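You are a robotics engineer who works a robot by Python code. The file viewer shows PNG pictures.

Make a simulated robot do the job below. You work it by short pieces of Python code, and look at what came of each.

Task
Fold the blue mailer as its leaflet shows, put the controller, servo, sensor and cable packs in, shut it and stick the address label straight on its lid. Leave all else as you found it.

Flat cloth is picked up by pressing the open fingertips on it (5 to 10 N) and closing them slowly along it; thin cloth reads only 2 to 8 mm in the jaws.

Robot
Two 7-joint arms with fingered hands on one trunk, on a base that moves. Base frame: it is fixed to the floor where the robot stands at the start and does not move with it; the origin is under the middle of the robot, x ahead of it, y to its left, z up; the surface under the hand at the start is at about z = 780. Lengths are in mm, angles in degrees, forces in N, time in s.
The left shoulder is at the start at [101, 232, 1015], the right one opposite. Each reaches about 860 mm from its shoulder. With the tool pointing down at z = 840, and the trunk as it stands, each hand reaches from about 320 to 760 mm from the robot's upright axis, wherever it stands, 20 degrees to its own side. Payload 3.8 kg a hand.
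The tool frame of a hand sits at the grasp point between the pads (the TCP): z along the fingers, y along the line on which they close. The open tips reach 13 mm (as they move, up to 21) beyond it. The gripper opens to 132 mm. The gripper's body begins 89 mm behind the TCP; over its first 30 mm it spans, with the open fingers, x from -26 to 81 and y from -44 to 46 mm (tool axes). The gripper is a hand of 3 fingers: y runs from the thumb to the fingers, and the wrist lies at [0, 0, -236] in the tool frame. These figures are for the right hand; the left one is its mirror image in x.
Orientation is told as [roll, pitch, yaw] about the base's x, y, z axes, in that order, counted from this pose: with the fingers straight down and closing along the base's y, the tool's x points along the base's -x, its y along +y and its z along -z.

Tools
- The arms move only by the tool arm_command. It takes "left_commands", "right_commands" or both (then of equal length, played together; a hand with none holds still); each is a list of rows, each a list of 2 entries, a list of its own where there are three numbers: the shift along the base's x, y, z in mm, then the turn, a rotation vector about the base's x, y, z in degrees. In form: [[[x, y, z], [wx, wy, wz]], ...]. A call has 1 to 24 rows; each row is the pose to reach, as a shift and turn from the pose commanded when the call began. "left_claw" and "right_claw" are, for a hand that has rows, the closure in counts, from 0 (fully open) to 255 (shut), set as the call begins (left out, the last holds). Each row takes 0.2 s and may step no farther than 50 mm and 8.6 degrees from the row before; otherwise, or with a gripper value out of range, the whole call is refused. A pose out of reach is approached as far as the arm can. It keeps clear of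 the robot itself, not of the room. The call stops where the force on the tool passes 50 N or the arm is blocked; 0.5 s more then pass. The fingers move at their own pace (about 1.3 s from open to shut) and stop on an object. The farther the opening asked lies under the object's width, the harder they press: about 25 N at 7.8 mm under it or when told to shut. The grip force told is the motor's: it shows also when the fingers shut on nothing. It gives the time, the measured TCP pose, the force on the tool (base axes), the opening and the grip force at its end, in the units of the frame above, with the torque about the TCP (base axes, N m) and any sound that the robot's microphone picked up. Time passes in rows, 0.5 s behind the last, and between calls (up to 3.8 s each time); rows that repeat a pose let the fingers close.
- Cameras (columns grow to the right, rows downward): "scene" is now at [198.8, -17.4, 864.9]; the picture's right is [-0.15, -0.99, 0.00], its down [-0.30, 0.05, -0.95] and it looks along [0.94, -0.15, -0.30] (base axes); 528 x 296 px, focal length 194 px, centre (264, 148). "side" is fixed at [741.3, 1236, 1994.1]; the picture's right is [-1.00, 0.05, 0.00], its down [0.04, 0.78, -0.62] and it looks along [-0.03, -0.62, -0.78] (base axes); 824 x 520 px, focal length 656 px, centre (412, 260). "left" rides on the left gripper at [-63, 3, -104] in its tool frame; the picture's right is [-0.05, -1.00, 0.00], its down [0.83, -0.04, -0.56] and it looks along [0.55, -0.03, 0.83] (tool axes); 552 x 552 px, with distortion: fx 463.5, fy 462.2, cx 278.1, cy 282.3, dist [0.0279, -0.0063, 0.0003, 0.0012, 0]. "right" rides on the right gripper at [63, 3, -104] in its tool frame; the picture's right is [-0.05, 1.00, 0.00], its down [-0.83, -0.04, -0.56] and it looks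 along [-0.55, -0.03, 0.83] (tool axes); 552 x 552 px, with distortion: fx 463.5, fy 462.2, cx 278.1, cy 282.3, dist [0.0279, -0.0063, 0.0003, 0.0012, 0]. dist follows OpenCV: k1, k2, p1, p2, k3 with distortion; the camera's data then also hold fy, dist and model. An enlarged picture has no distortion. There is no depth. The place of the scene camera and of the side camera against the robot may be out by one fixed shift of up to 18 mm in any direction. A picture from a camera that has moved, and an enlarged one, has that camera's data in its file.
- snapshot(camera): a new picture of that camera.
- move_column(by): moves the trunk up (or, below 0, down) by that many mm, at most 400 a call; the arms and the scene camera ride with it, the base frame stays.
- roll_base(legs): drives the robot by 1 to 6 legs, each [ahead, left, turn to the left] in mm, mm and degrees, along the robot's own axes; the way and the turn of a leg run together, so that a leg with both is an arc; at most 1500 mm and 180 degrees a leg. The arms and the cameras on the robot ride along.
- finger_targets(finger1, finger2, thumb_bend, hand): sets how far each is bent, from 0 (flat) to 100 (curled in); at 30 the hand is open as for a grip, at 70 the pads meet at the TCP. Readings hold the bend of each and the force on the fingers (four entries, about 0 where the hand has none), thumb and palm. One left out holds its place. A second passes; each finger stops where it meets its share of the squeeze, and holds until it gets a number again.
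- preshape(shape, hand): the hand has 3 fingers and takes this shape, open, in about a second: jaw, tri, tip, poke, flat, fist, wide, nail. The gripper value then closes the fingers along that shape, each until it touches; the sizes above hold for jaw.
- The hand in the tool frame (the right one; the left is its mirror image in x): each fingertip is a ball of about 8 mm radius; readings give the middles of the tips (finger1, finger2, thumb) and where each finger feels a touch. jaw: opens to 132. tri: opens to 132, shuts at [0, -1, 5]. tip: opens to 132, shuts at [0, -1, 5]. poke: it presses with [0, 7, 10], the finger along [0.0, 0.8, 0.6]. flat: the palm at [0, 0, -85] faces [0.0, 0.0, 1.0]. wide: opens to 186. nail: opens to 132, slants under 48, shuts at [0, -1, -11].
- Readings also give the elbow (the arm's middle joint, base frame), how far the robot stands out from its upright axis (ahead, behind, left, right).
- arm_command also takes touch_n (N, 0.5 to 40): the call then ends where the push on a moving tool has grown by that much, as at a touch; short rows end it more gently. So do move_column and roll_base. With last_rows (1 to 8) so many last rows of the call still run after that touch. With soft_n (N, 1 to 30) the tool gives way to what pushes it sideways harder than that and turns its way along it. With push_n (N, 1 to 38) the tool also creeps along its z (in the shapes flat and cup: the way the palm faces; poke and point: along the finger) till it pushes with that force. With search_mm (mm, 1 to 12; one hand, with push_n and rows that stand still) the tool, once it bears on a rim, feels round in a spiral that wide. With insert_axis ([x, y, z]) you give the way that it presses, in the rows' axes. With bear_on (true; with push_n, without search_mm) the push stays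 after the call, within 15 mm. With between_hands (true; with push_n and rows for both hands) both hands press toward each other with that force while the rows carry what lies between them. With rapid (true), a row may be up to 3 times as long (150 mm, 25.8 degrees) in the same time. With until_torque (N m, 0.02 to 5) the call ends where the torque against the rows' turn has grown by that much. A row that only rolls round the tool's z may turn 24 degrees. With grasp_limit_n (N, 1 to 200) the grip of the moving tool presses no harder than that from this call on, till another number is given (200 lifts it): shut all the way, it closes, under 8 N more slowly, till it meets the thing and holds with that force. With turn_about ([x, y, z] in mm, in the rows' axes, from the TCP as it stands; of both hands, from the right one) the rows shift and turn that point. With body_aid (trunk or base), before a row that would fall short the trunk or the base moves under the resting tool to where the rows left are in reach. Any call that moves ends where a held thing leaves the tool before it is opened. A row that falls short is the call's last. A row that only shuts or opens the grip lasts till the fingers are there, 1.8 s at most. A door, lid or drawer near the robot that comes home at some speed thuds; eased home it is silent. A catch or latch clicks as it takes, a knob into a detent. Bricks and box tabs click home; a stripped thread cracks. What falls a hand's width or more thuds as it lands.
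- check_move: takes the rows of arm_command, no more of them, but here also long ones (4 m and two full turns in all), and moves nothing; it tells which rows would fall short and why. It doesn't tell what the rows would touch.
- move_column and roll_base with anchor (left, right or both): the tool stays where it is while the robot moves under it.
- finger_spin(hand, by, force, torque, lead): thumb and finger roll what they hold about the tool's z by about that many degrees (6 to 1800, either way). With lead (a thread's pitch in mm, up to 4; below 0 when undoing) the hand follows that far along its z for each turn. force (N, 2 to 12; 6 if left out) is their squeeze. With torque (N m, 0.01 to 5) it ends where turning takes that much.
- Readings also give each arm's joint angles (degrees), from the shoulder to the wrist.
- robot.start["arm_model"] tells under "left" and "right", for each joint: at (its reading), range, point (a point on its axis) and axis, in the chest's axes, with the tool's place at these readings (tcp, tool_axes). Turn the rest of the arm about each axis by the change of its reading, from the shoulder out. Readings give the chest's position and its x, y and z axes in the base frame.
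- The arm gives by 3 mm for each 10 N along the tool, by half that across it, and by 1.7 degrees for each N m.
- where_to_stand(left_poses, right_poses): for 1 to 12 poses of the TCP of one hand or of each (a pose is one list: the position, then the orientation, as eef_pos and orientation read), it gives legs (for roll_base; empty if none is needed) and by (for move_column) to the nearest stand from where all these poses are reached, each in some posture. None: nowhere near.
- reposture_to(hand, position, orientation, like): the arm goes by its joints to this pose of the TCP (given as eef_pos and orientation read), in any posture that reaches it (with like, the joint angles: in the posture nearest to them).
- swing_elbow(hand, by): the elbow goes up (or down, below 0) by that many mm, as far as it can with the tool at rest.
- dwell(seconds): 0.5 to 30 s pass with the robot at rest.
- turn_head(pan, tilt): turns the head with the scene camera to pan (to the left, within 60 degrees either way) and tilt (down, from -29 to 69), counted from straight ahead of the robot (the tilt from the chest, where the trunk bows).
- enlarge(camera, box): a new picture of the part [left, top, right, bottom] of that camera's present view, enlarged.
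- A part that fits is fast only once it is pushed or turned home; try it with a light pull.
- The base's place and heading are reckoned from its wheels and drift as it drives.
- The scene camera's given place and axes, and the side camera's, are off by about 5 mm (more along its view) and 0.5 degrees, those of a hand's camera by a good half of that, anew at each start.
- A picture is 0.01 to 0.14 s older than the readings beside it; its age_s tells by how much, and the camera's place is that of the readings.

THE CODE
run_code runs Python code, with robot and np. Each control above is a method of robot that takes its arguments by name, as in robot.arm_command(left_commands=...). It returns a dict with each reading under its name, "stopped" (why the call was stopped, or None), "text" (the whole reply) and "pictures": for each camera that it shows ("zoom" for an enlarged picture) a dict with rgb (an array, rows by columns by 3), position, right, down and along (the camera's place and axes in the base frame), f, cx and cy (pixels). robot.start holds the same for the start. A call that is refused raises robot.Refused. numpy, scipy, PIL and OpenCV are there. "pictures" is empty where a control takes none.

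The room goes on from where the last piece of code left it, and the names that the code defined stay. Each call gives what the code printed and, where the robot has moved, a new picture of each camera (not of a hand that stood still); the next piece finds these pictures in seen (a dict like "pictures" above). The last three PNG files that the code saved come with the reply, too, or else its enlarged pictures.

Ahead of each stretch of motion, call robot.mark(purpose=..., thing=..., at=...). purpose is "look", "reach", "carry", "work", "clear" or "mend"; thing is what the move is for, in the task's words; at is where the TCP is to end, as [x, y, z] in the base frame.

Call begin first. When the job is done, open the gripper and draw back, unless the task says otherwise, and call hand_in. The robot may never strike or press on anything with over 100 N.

Request:
begin()

```text
The code runs in /workdir/runs/start0.
t: 0.0
left_eef_pos: [487.6, 138.1, 1074.3]
left_orientation: [-0.2, 0.1, 0.2]
left_wrist_force: [0.3, 0.2, -0.4]
left_moment: [0.0, 0.02, 0.01]
left_opening: 132.0
left_finger_force: 0.2
left_shape: jaw
left_bend: [30.0, 30.0, 30.0]
left_finger forces: [0.1, 0.1, 0.1, 0.0, 0.0, 0.0]
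left_fingertips: [[-12.3, 74.0, 5.7], [11.7, 74.0, 5.2], [-0.3, -74.6, 3.8]]
left_joint angles: [146.9, 61.5, -69.7, 85.5, -62.6, 115.2, -25.2]
left_elbow: [349.1, 364.9, 1169.0]
right_eef_pos: [345.2, -136.6, 987.4]
right_orientation: [0.1, -0.1, 0.0]
right_wrist_force: [-0.3, 0.5, 0.2]
right_moment: [-0.01, 0.01, 0.0]
right_opening: 131.8
right_finger_force: 0.0
right_shape: jaw
right_bend: [30.0, 30.0, 30.0]
right_finger forces: [0.1, 0.1, 0.0, 0.0, 0.0, 0.0]
right_fingertips: [[12.9, 74.2, 5.2], [-12.3, 74.5, 5.2], [-0.6, -75.3, 3.6]]
right_joint angles: [123.4, 63.4, -39.0, 125.0, 124.4, -115.2, 10.7]
right_elbow: [369.5, -398.7, 1082.1]
trunk travel left (down, up): [-300.0, 182.0]
robot x, y, heading: [-1.9, 0.8, -0.0]
stands out: [575.0, 289.0, 436.0, 474.0]
chest position: [54.7, 0.0, 1000.8]
chest axes: [[0.8433, 0.0, -0.5375], [0.0, 1.0, 0.0], [0.5375, 0.0, 0.8433]]
head pan, tilt: [-8.8, 17.4]
at 0 s; pictures: scene, right, left, side
```

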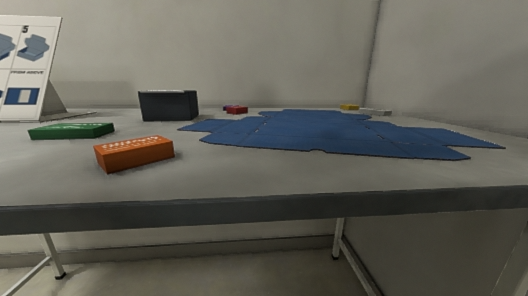

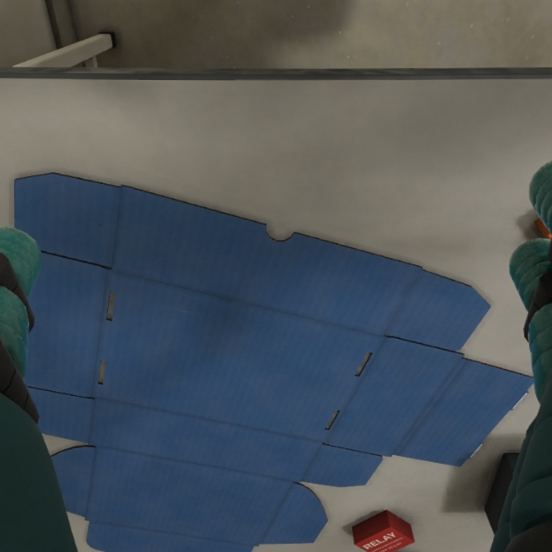

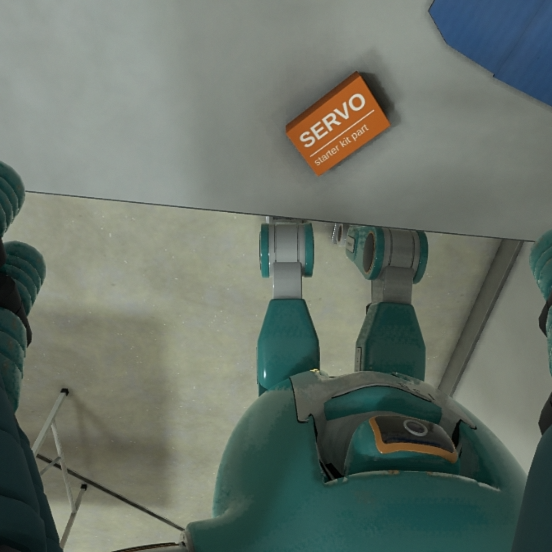

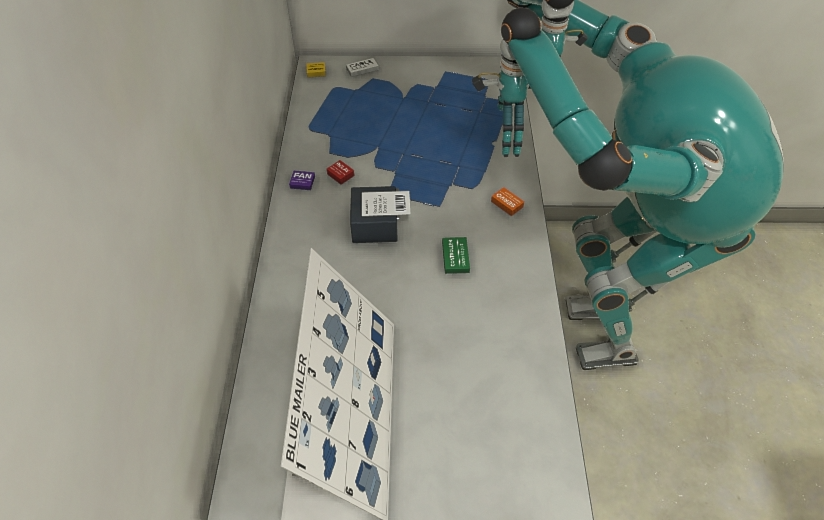

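```python
import numpy as np, cv2, os
from PIL import Image
print(robot.start.keys())
print(robot.start['arm_model'])
for k,v in robot.start['pictures'].items():
    print(k,{a:(b if a!='rgb' else b.shape) for a,b in v.items()})
r=robot.enlarge(camera='side',box=[270,240,410,520])
print(r['text'])
z=r['pictures']['zoom']
print({a:(b if a!='rgb' else b.shape) for a,b in z.items()})
Image.fromarray(z['rgb']).rotate(-90,expand=True).save('leaf.png')
r=robot.enlarge(camera='side',box=[280,40,560,290])
Image.fromarray(r['pictures']['zoom']['rgb']).save('tab.png')
```

```text
dict_keys(['stopped', 'text', 't', 'left_eef_pos', 'left_orientation', 'left_wrist_force', 'left_moment', 'left_opening', 'left_finger_force', 'left_shape', 'left_bend', 'left_finger forces', 'left_fingertips', 'left_joint angles', 'left_elbow', 'right_eef_pos', 'right_orientation', 'right_wrist_force', 'right_moment', 'right_opening', 'right_finger_force', 'right_shape', 'right_bend', 'right_finger forces', 'right_fingertips', 'right_joint angles', 'right_elbow', 'trunk travel left (down, up)', 'robot x, y, heading', 'stands out', 'chest position', 'chest axes', 'head pan, tilt', 'pictures', 'arm_model'])
{'left': {'at': [146.9, 61.54, -69.66, 85.47, -62.64, 115.16, -25.23], 'range': [[-66.0, 170.0], [-23.0, 147.0], [-147.0, 147.0], [2.0, 144.0], [-164.0, 164.0], [-115.0, 115.0], [-172.0, 172.0]], 'point': [[20.0, 173.9, 0.0], [31.1, 231.8, 35.8], [68.9, 279.3, 111.1], [159.0, 364.7, 301.9], [179.6, 303.3, 377.8], [199.4, 137.9, 492.7], [228.9, 137.8, 446.3]], 'axis': [[0.0, -0.9553, -0.2955], [-0.8377, -0.1614, 0.5217], [-0.3905, -0.4908, -0.7789], [0.9182, -0.1463, -0.3681], [-0.0974, 0.8174, -0.5678], [0.763, 0.4276, 0.4847], [-0.537, 0.0018, 0.8436]], 'slides': [False, False, False, False, False, False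, False], 'tcp': [326.3, 137.5, 293.3], 'tool_axes': [[-0.8436, -0.0015, -0.537], [-0.0003, 1.0, -0.0024], [0.537, -0.0018, -0.8436]]}, 'right': {'at': [123.39, 63.45, -39.01, 124.98, 124.37, -115.17, 10.67], 'range': [[-66.0, 170.0], [-23.0, 147.0], [-147.0, 147.0], [2.0, 144.0], [-164.0, 164.0], [-115.0, 115.0], [-172.0, 172.0]], 'point': [[20.0, -173.9, 0.0], [37.0, -233.6, 30.2], [92.9, -289.4, 86.0], [221.7, -399.7, 237.8], [199.6, -317.4, 289.7], [124.7, -137.4, 343.9], [154.3, -137.4, 297.5]], 'axis': [[0.0, -0.9553, 0.2955], [0.5504, -0.2467, -0.7976], [0.5773, -0.5777, 0.577], [-0.8151, -0.4493, 0.3656], [-0.3703, 0.8895, 0.2676], [0.8278, 0.1853, 0.5295], [0.5388, -0.0003, -0.8424]], 'slides': [False, False, False, False, False, False, False], 'tcp': [252.1, -137.5, 144.8], 'tool_axes': [[-0.8424, -0.0002, -0.5388], [0.0, 1.0, -0.0004], [0.5388, -0.0003, -0.8424]]}}
scene {'position': array([198.8, -17.4, 864.9]), 'right': array([-0.1529, -0.9882,  0.    ]), 'down': array([-0.2954,  0.0457, -0.9543]), 'along': array([ 0.9431, -0.1459, -0.2989]), 'f': 193.6, 'cx': 264.0, 'cy': 148.0, 'age_s': 0.111, 'rgb': (296, 528, 3)}
right {'position': array([ 283.7, -133.9, 1092.9]), 'right': array([ 4.990e-02,  9.988e-01, -7.000e-04]), 'down': array([ 0.8289, -0.0411,  0.5578]), 'along': array([ 0.557 , -0.0285, -0.8299]), 'f': 463.5, 'cx': 278.1, 'cy': 282.3, 'fy': 462.2, 'dist': array([ 0.0279, -0.0063,  0.0003,  0.0012,  0.    ]), 'model': 'radial', 'age_s': 0.118, 'rgb': (552, 552, 3)}
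left {'position': array([ 551.6,  141.9, 1178.1]), 'right': array([ 0.0534, -0.9986,  0.003 ]), 'down': array([-0.8306, -0.0428,  0.5552]), 'along': array([-0.5543, -0.0321, -0.8317]), 'f': 463.5, 'cx': 278.1, 'cy': 282.3, 'fy': 462.2, 'dist': array([ 0.0279, -0.0063,  0.0003,  0.0012,  0.    ]), 'model': 'radial', 'age_s': 0.109, 'rgb': (552, 552, 3)}
side {'position': array([ 741.3, 1236. , 1994.1]), 'right': array([-0.9988,  0.048 ,  0.    ]), 'down': array([ 0.0376,  0.7835, -0.6203]), 'along': array([-0.0298, -0.6196, -0.7844]), 'f': 655.8, 'cx': 412.0, 'cy': 260.0, 'age_s': 0.128, 'rgb': (520, 824, 3)}
1.86 times; it has an f, cx and cy of its own
{'position': array([ 741.3, 1236. , 1994.1]), 'right': array([-0.9988,  0.048 ,  0.    ]), 'down': array([ 0.0376,  0.7835, -0.6203]), 'along': array([-0.0298, -0.6196, -0.7844]), 'f': 1218.0, 'cx': 545.7, 'cy': 37.1, 'age_s': 0.128, 'rgb': (520, 824, 3)}
at 0 s; pictures: leaf.png, tab.png
```

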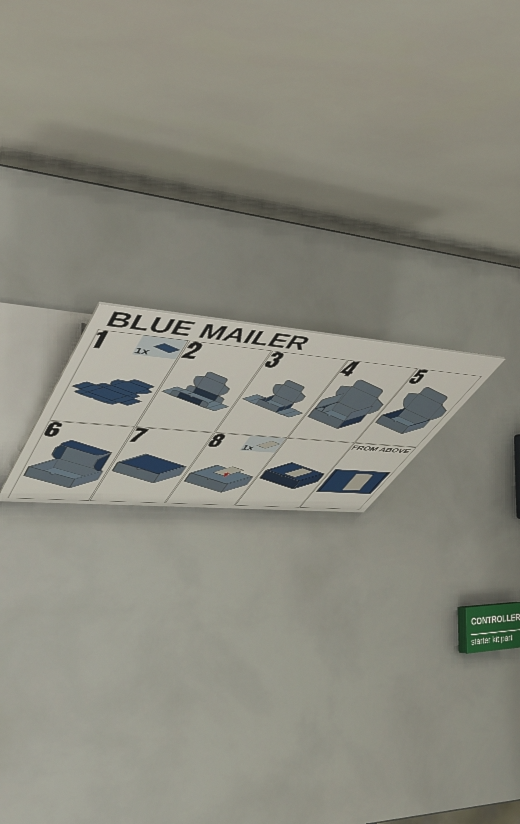

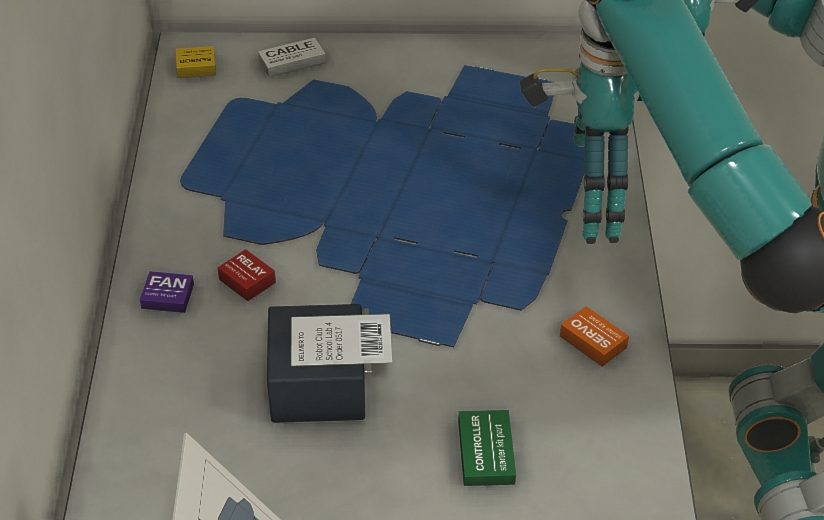

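```python
def ray(p,u,v):
    x=(u-p['cx'])/p['f']; y=(v-p['cy'])/p.get('fy',p['f'])
    if 'dist' in p and p.get('dist') is not None and np.any(p['dist']):
        K=np.array([[p['f'],0,p['cx']],[0,p.get('fy',p['f']),p['cy']],[0,0,1]])
        x,y=cv2.undistortPoints(np.array([[[u,v]]],float),K,np.array(p['dist'])).ravel()
    d=np.array(p['along'])+x*np.array(p['right'])+y*np.array(p['down'])
    return np.array(p['position'],float),d/np.linalg.norm(d)
def onz(p,u,v,z):
    o,d=ray(p,u,v); return o+d*(z-o[2])/d[2]
def proj(p,P):
    P=np.atleast_2d(np.array(P,float))-p['position']
    c=np.stack([P@p['right'],P@p['down'],P@p['along']],1)
    x=c[:,0]/c[:,2];y=c[:,1]/c[:,2]
    if 'dist' in p and p.get('dist') is not None:
        k1,k2,p1,p2,k3=p['dist']; r2=x*x+y*y
        f=1+k1*r2+k2*r2*r2+k3*r2**3
        x,y=x*f+2*p1*x*y+p2*(r2+2*x*x), y*f+p1*(r2+2*y*y)+2*p2*x*y
    return np.stack([p['cx']+p['f']*x,p['cy']+p.get('fy',p['f'])*y],1)
def zoom(cam,box):
    return robot.enlarge(camera=cam,box=[int(b) for b in box])['pictures']['zoom']
def tri(rays):
    A=np.zeros((3,3));b=np.zeros(3)
    for o,d in rays:
        M=np.eye(3)-np.outer(d,d);A+=M;b+=M@o
    P=np.linalg.solve(A,b)
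    return P,[float(np.linalg.norm(np.cross(P-o,d))) for o,d in rays]
def mosaic(cam,box,s=6,W=824,H=520):
    # returns a virtual picture at s times
    base=robot.snapshot(camera=cam)['pictures'][cam]
    H,W=base['rgb'].shape[:2]
    x0,y0,x1,y1=box
    out=np.zeros((int((y1-y0)*s),int((x1-x0)*s),3),np.uint8)
    v={k:base[k] for k in ['position','right','down','along']}
    v['f']=base['f']*s; v['cx']=(base['cx']-x0)*s; v['cy']=(base['cy']-y0)*s
    tw,th=int(W/s),int(H/s)
    for ty in range(y0,y1,th-4):
        for tx in range(x0,x1,tw-4):
            ax=min(tx,W-tw);ay=min(ty,H-th)
            z=zoom(cam,[ax,ay,ax+tw,ay+th])
            k=v['f']/z['f']
            M=np.array([[k,0,v['cx']-k*z['cx']],[0,k,v['cy']-k*z['cy']]])
            w=cv2.warpAffine(z['rgb'],M,out.shape[1::-1]); m=cv2.warpAffine(np.full(z['rgb'].shape[:2],255,np.uint8),M,out.shape[1::-1])
            out[m==255]=w[m==255]
    v['rgb']=out
    return v
L=mosaic('side',[270,240,410,520])
print(L['rgb'].shape)
# corners of sheet in the base picture
c=np.array([[281.5,467],[310.5,249],[394.5,324],[388.5,521]])
c=(c-[270,240])*6
Hm=cv2.getPerspectiveTransform(c.astype(np.float32),np.array([[0,0],[1800,0],[1800,1100],[0,1100]],np.float32))
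w=cv2.warpPerspective(L['rgb'],Hm,(1800,1100),flags=cv2.INTER_CUBIC)
Image.fromarray(w).save('leaf.png')
```

```text
(1680, 840, 3)
at 0 s; pictures: leaf.png
```

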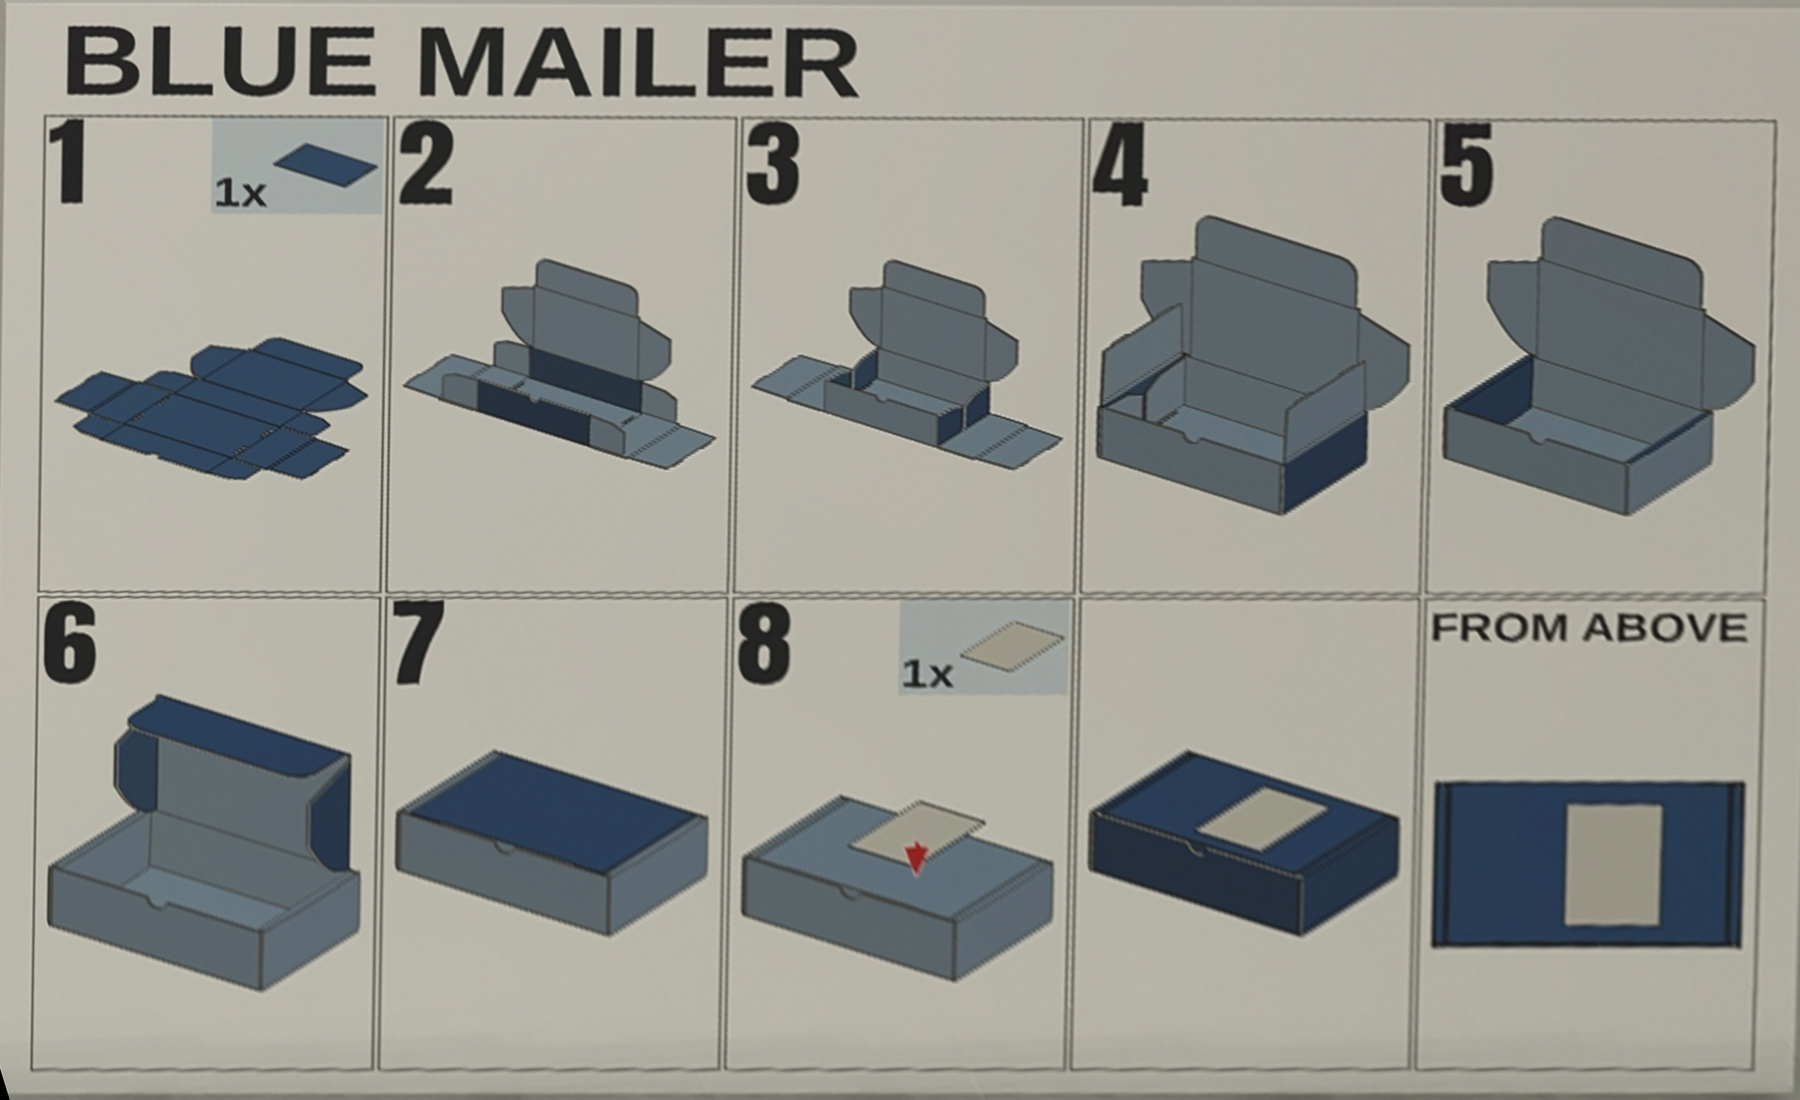

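```python
S=mosaic('side',[290,45,560,290],s=5)
Rm=None
def mosaic_hand(cam,box=[0,0,552,552],s=3):
    return mosaic(cam,box,s)
Rm=mosaic('right',[0,60,552,552],s=3)
def ortho(p,xr,yr,z=780,res=0.5,grid=50,name=None):
    # image up=+x, image left=+y
    xs=np.arange(xr[1],xr[0],-res); ys=np.arange(yr[1],yr[0],-res)
    X,Y=np.meshgrid(xs,ys,indexing='ij')
    uv=proj(p,np.stack([X.ravel(),Y.ravel(),np.full(X.size,z)],1)).astype(np.float32)
    im=cv2.remap(p['rgb'],uv[:,0].reshape(X.shape)-0.5,uv[:,1].reshape(X.shape)-0.5,cv2.INTER_CUBIC)
    im=np.ascontiguousarray(im)
    if grid:
        for x in range(int(np.ceil(xr[0]/grid)*grid),int(xr[1]),grid):
            r=int((xr[1]-x)/res); cv2.line(im,(0,r),(12,r),(255,255,0),1); cv2.putText(im,str(x),(14,r+4),0,0.45,(255,255,0),1)
            for y in range(int(np.ceil(yr[0]/grid)*grid),int(yr[1]),grid):
                c=int((yr[1]-y)/res); cv2.drawMarker(im,(c,r),(255,255,0),cv2.MARKER_CROSS,6,1)
        for y in range(int(np.ceil(yr[0]/grid)*grid),int(yr[1]),grid):
            c=int((yr[1]-y)/res); cv2.putText(im,str(y),(c-15,14),0,0.45,(255,255,0),1)
    if name: Image.fromarray(im).save(name)
    return im
def gam(im,g=0.6): return (255*(im/255.)**g).astype(np.uint8)
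a=ortho(S,(300,1000),(-560,330),res=0.6);Image.fromarray(gam(a,.75)).save('o1.png')
a=ortho(Rm,(300,1000),(-560,330),res=0.6);Image.fromarray(gam(a,.75)).save('o2.png')
```

```text
at 0 s; pictures: o1.png, o2.png
```

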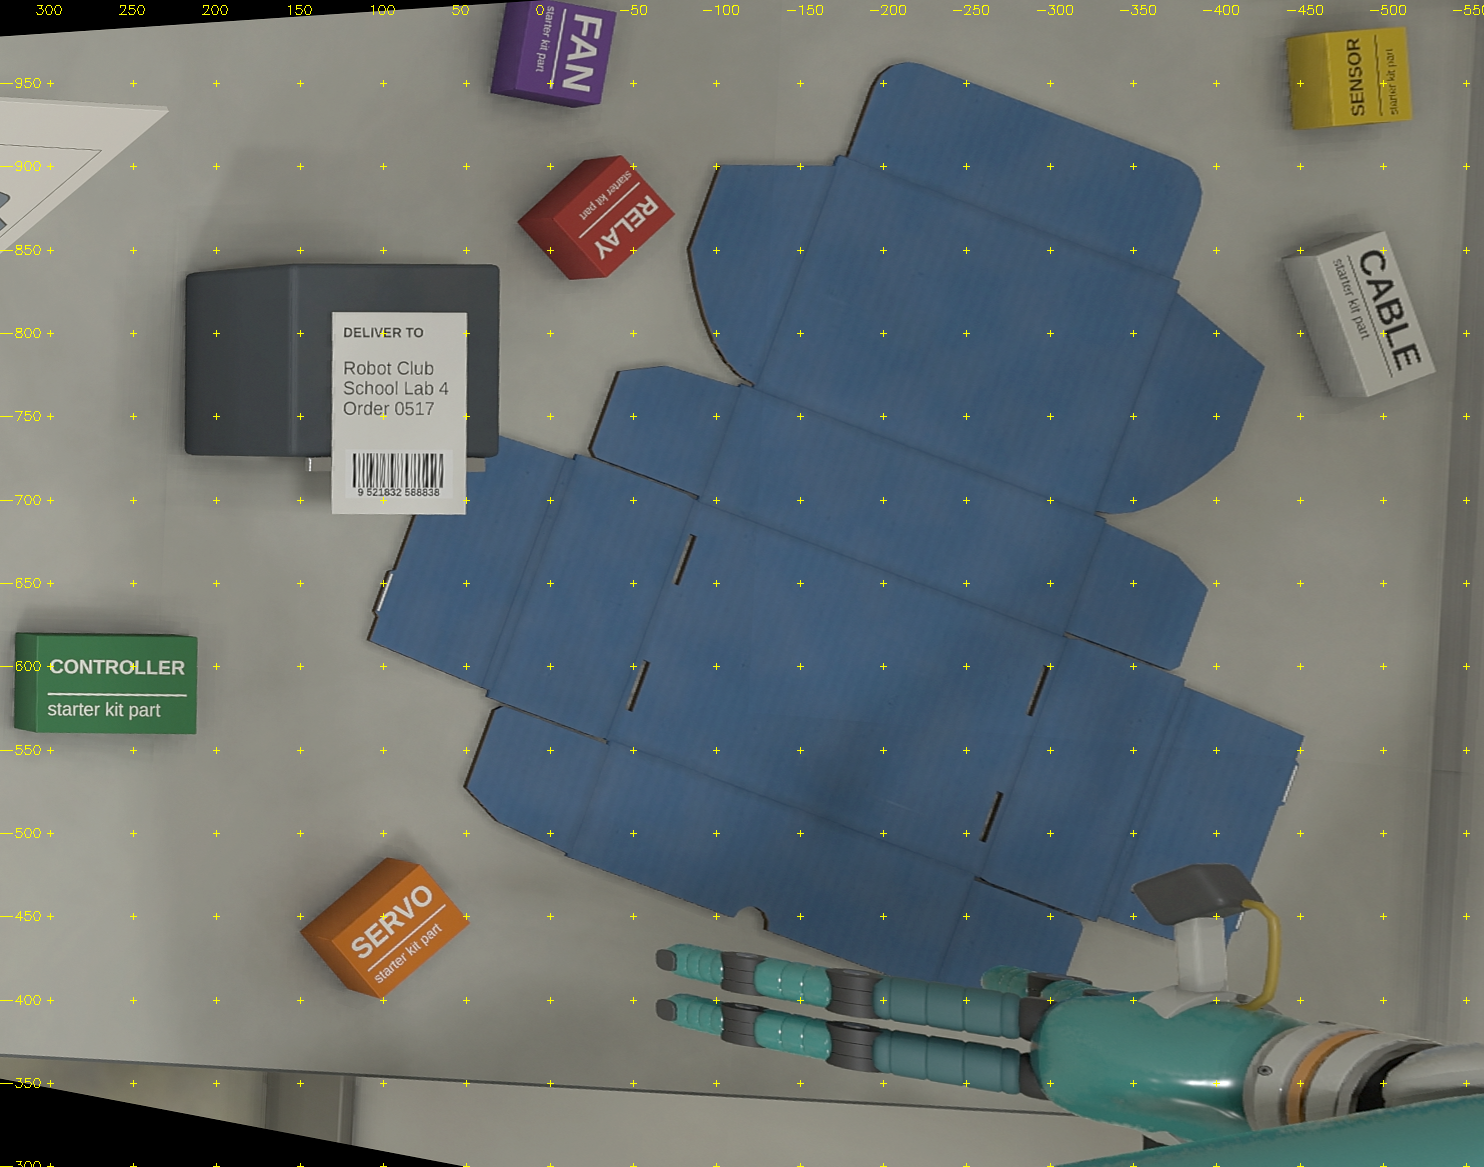

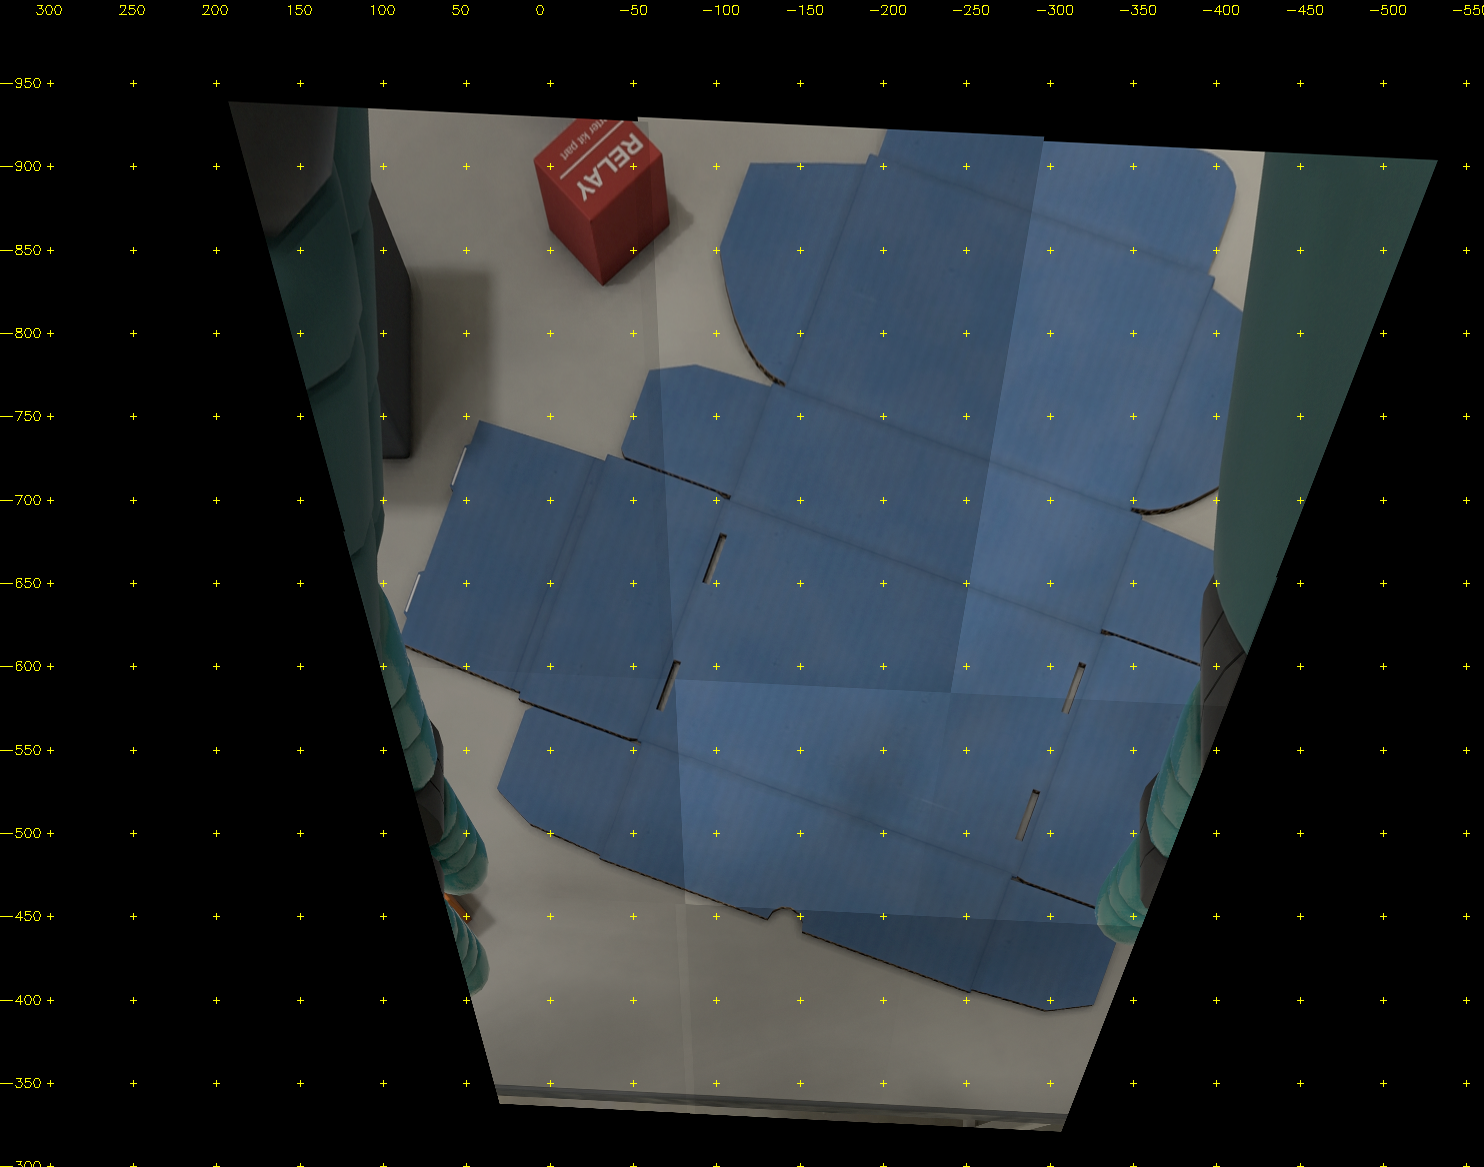

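```python
C=mosaic('scene',[170,90,520,180],s=5)
Image.fromarray(gam(C['rgb'],.75)).save('o1.png')
z=zoom('scene',[125,80,213,130]);Image.fromarray(gam(z['rgb'],.7)).save('o2.png')
z=zoom('side',[335,175,430,250]);Image.fromarray(gam(z['rgb'],.7)).save('o3.png')
```

```text
at 0 s; pictures: o1.png, o2.png, o3.png
```

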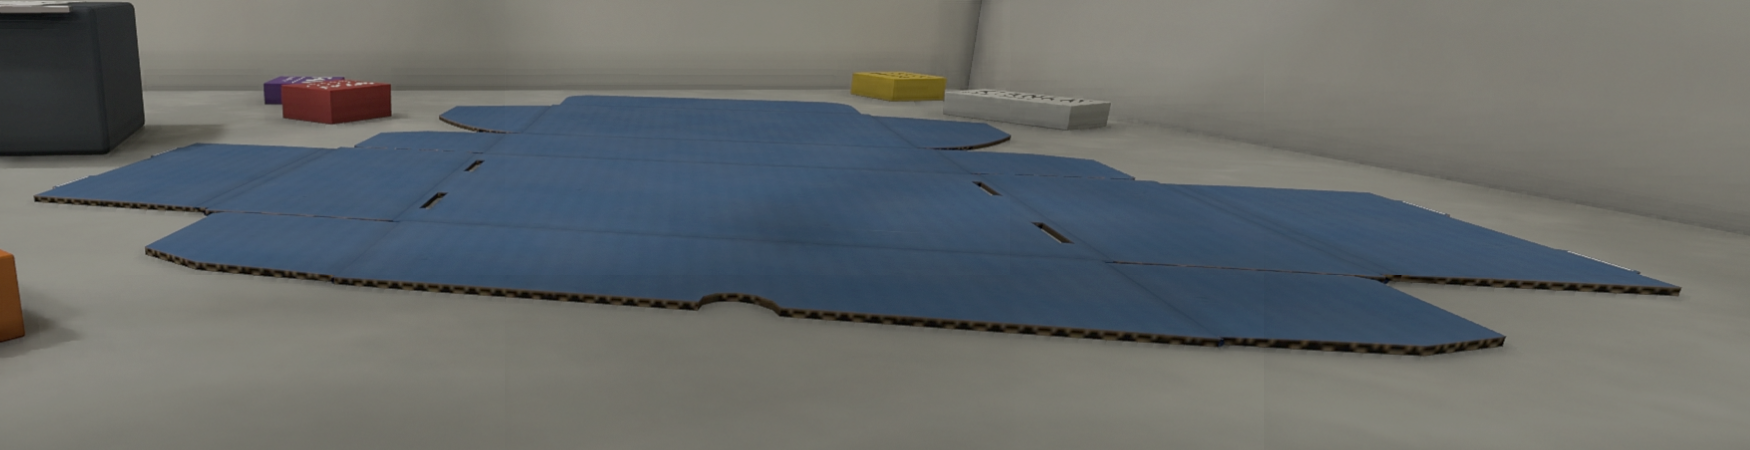

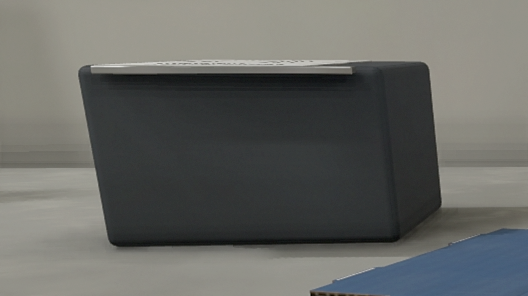

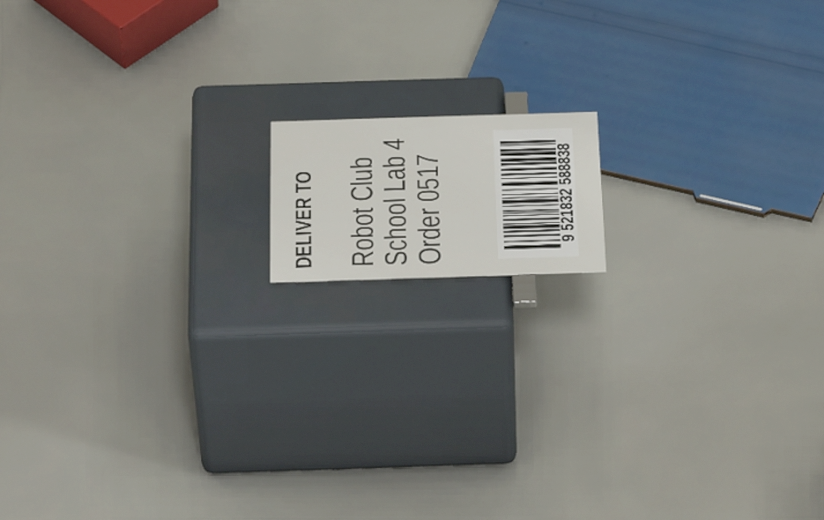

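```python
import time
def frame(cx,cy,deg):
    a=np.radians(deg); return dict(c=np.array([cx,cy,0.]),u=np.array([np.cos(a),np.sin(a),0]),v=np.array([-np.sin(a),np.cos(a),0]),deg=deg)
def B2W(F,u,v,z): return F['c']+u*F['u']+v*F['v']+np.array([0,0,z])
def W2B(F,P):
    d=np.array(P)-F['c']; return np.array([d@F['u'],d@F['v'],d[2]])
def orthoB(p,F,ur,vr,z=783,res=0.4,grid=20,g=.75,name=None,lab=2):
    us=np.arange(ur[1],ur[0],-res); vs=np.arange(vr[1],vr[0],-res)
    U,V=np.meshgrid(us,vs,indexing='ij')
    P=F['c']+U.reshape(-1,1)*F['u']+V.reshape(-1,1)*F['v']+[0,0,z]
    uv=proj(p,P).astype(np.float32)
    im=cv2.remap(p['rgb'],uv[:,0].reshape(U.shape)-0.5,uv[:,1].reshape(U.shape)-0.5,cv2.INTER_CUBIC)
    im=np.ascontiguousarray(gam(im,g))
    if grid:
        for x in range(int(np.ceil(ur[0]/grid)*grid),int(ur[1]),grid):
            r=int(round((ur[1]-x)/res)); cv2.putText(im,str(x),(2,r+4),0,0.4,(255,255,0),1)
            for y in range(int(np.ceil(vr[0]/grid)*grid),int(vr[1]),grid):
                c=int(round((vr[1]-y)/res)); cv2.drawMarker(im,(c,r),(255,255,0),cv2.MARKER_CROSS,3,1)
        for y in range(int(np.ceil(vr[0]/grid)*grid),int(vr[1]),grid):
            if (y//grid)%lab==0:
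                c=int((vr[1]-y)/res); cv2.putText(im,str(y),(c-12,12),0,0.4,(255,255,0),1)
    if name: Image.fromarray(im).save(name)
    return im
Fs=frame(587,-173,-20.3); F=frame(585,-192,-20.2)
orthoB(S,Fs,(-170,380),(-300,300),name='o1.png')
orthoB(Rm,F,(-170,380),(-300,300),name='o2.png')
```

```text
at 0 s; pictures: o1.png, o2.png
```

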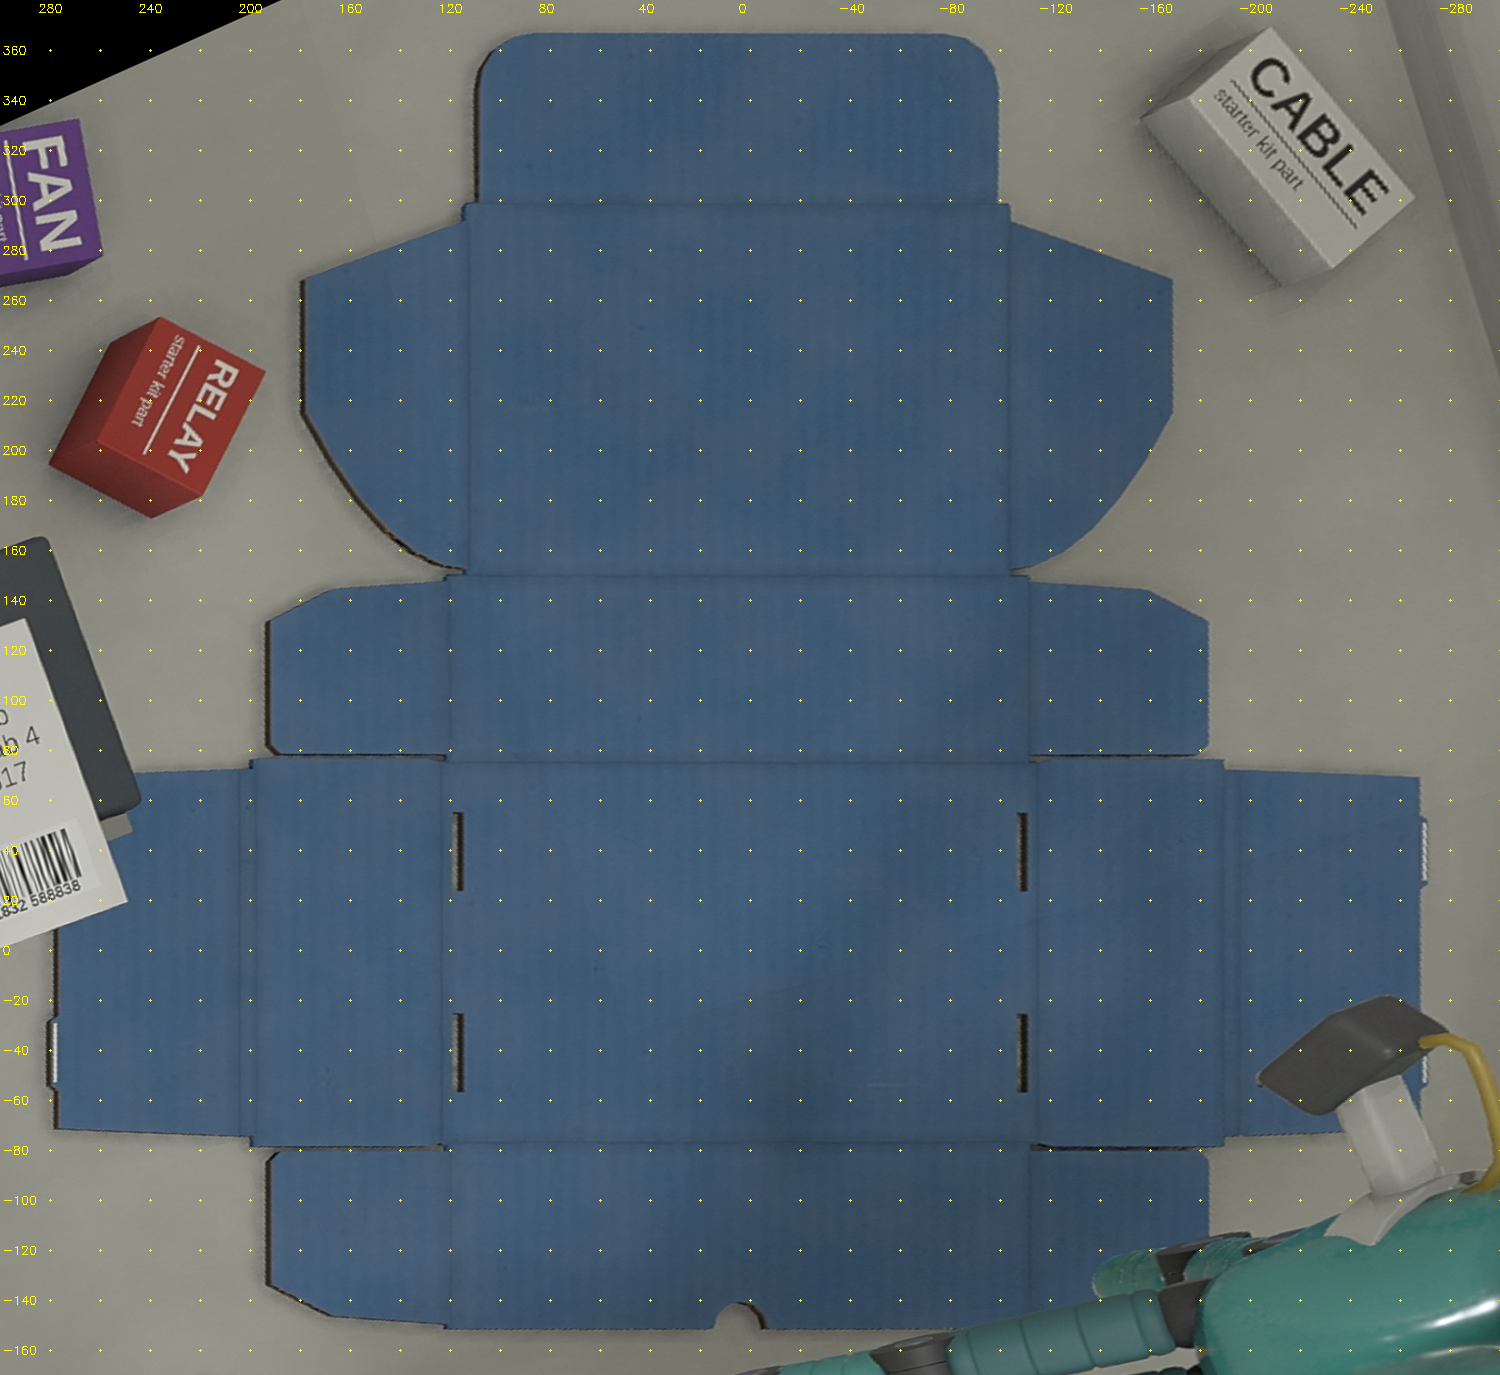

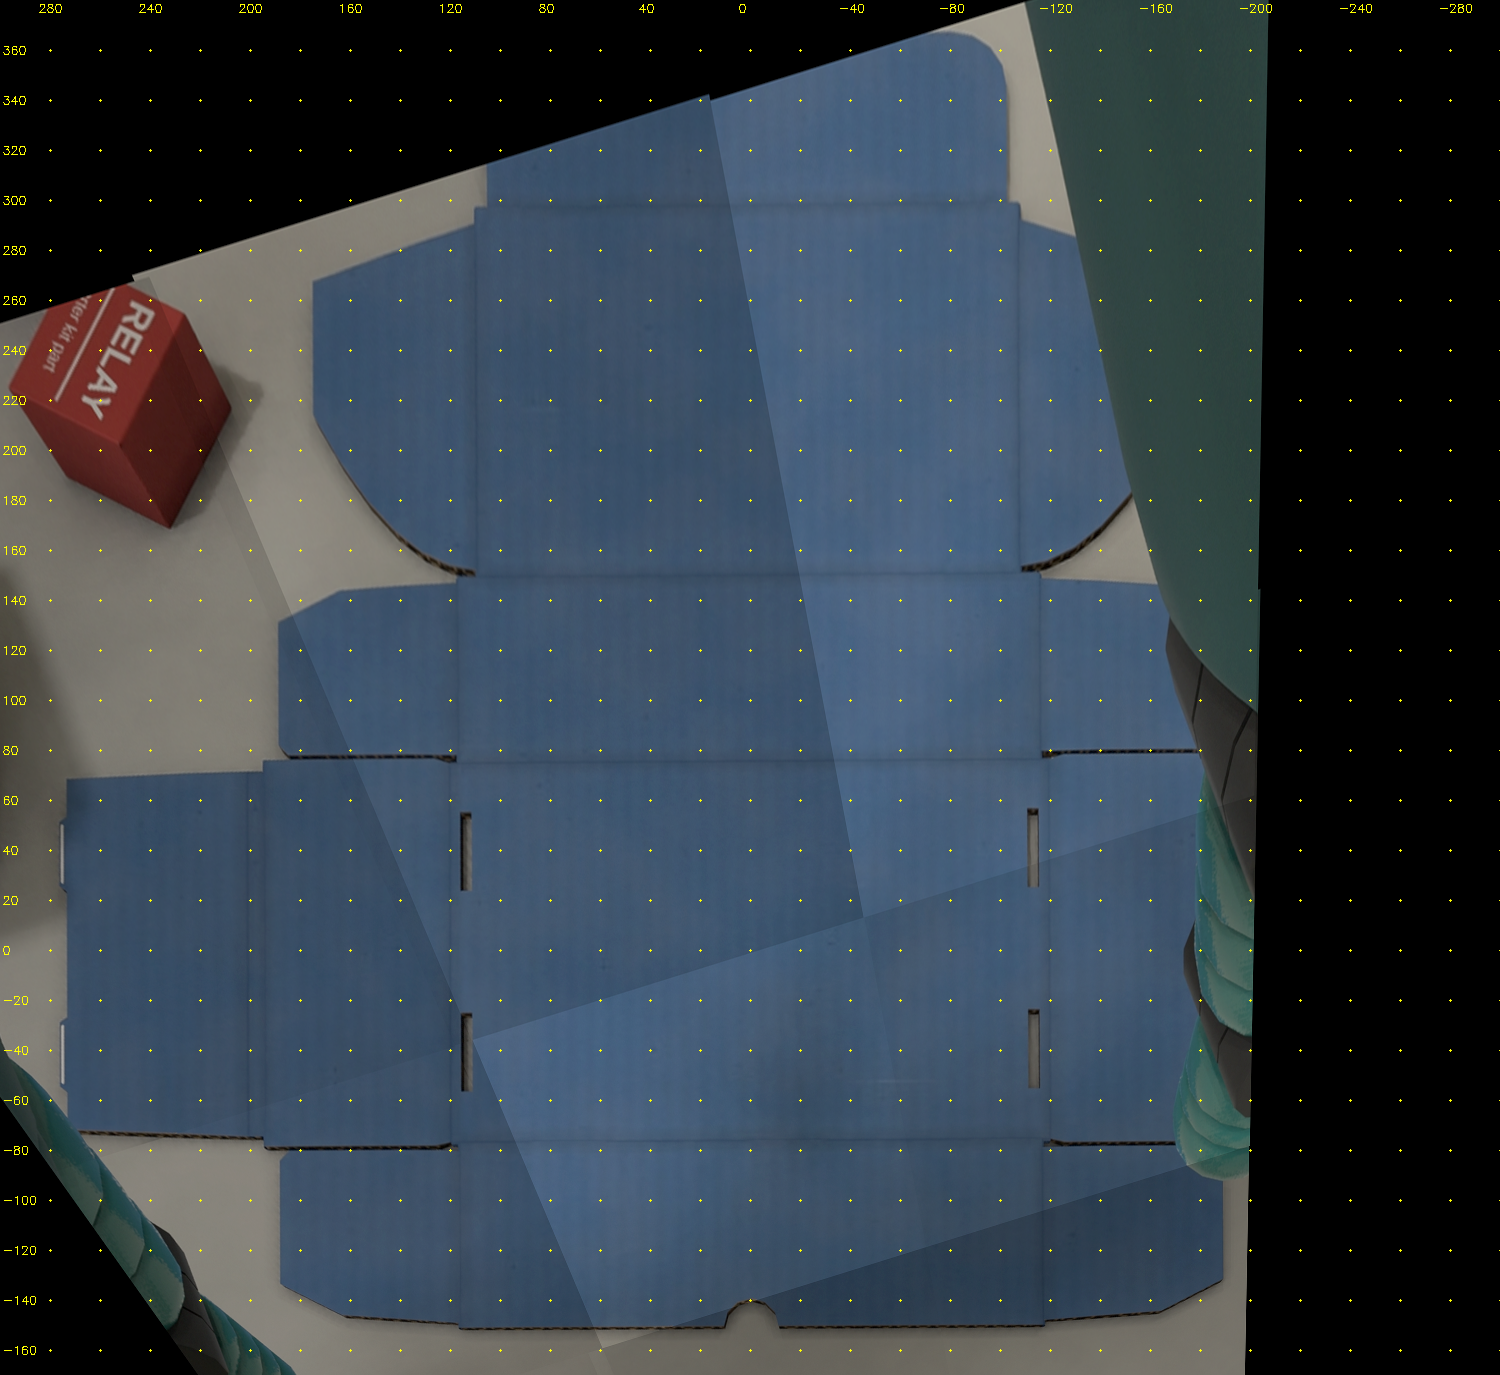

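```python
Hs=mosaic('side',[465,20,580,170],s=6)
Image.fromarray(gam(Hs['rgb'],.7)).save('o1.png')
z=zoom('right',[0,200,200,450]);z2=zoom('right',[400,130,552,380])
Image.fromarray(gam(np.hstack([z['rgb'],z2['rgb']]),.6)).save('o2.png')
z=zoom('side',[480,0,824,390]);Image.fromarray(gam(z['rgb'],.7)).save('o3.png')
import inspect
print([m for m in dir(robot) if not m.startswith('_')])
```

```text
['Refused', 'start']
at 0 s; pictures: o1.png, o2.png, o3.png
```

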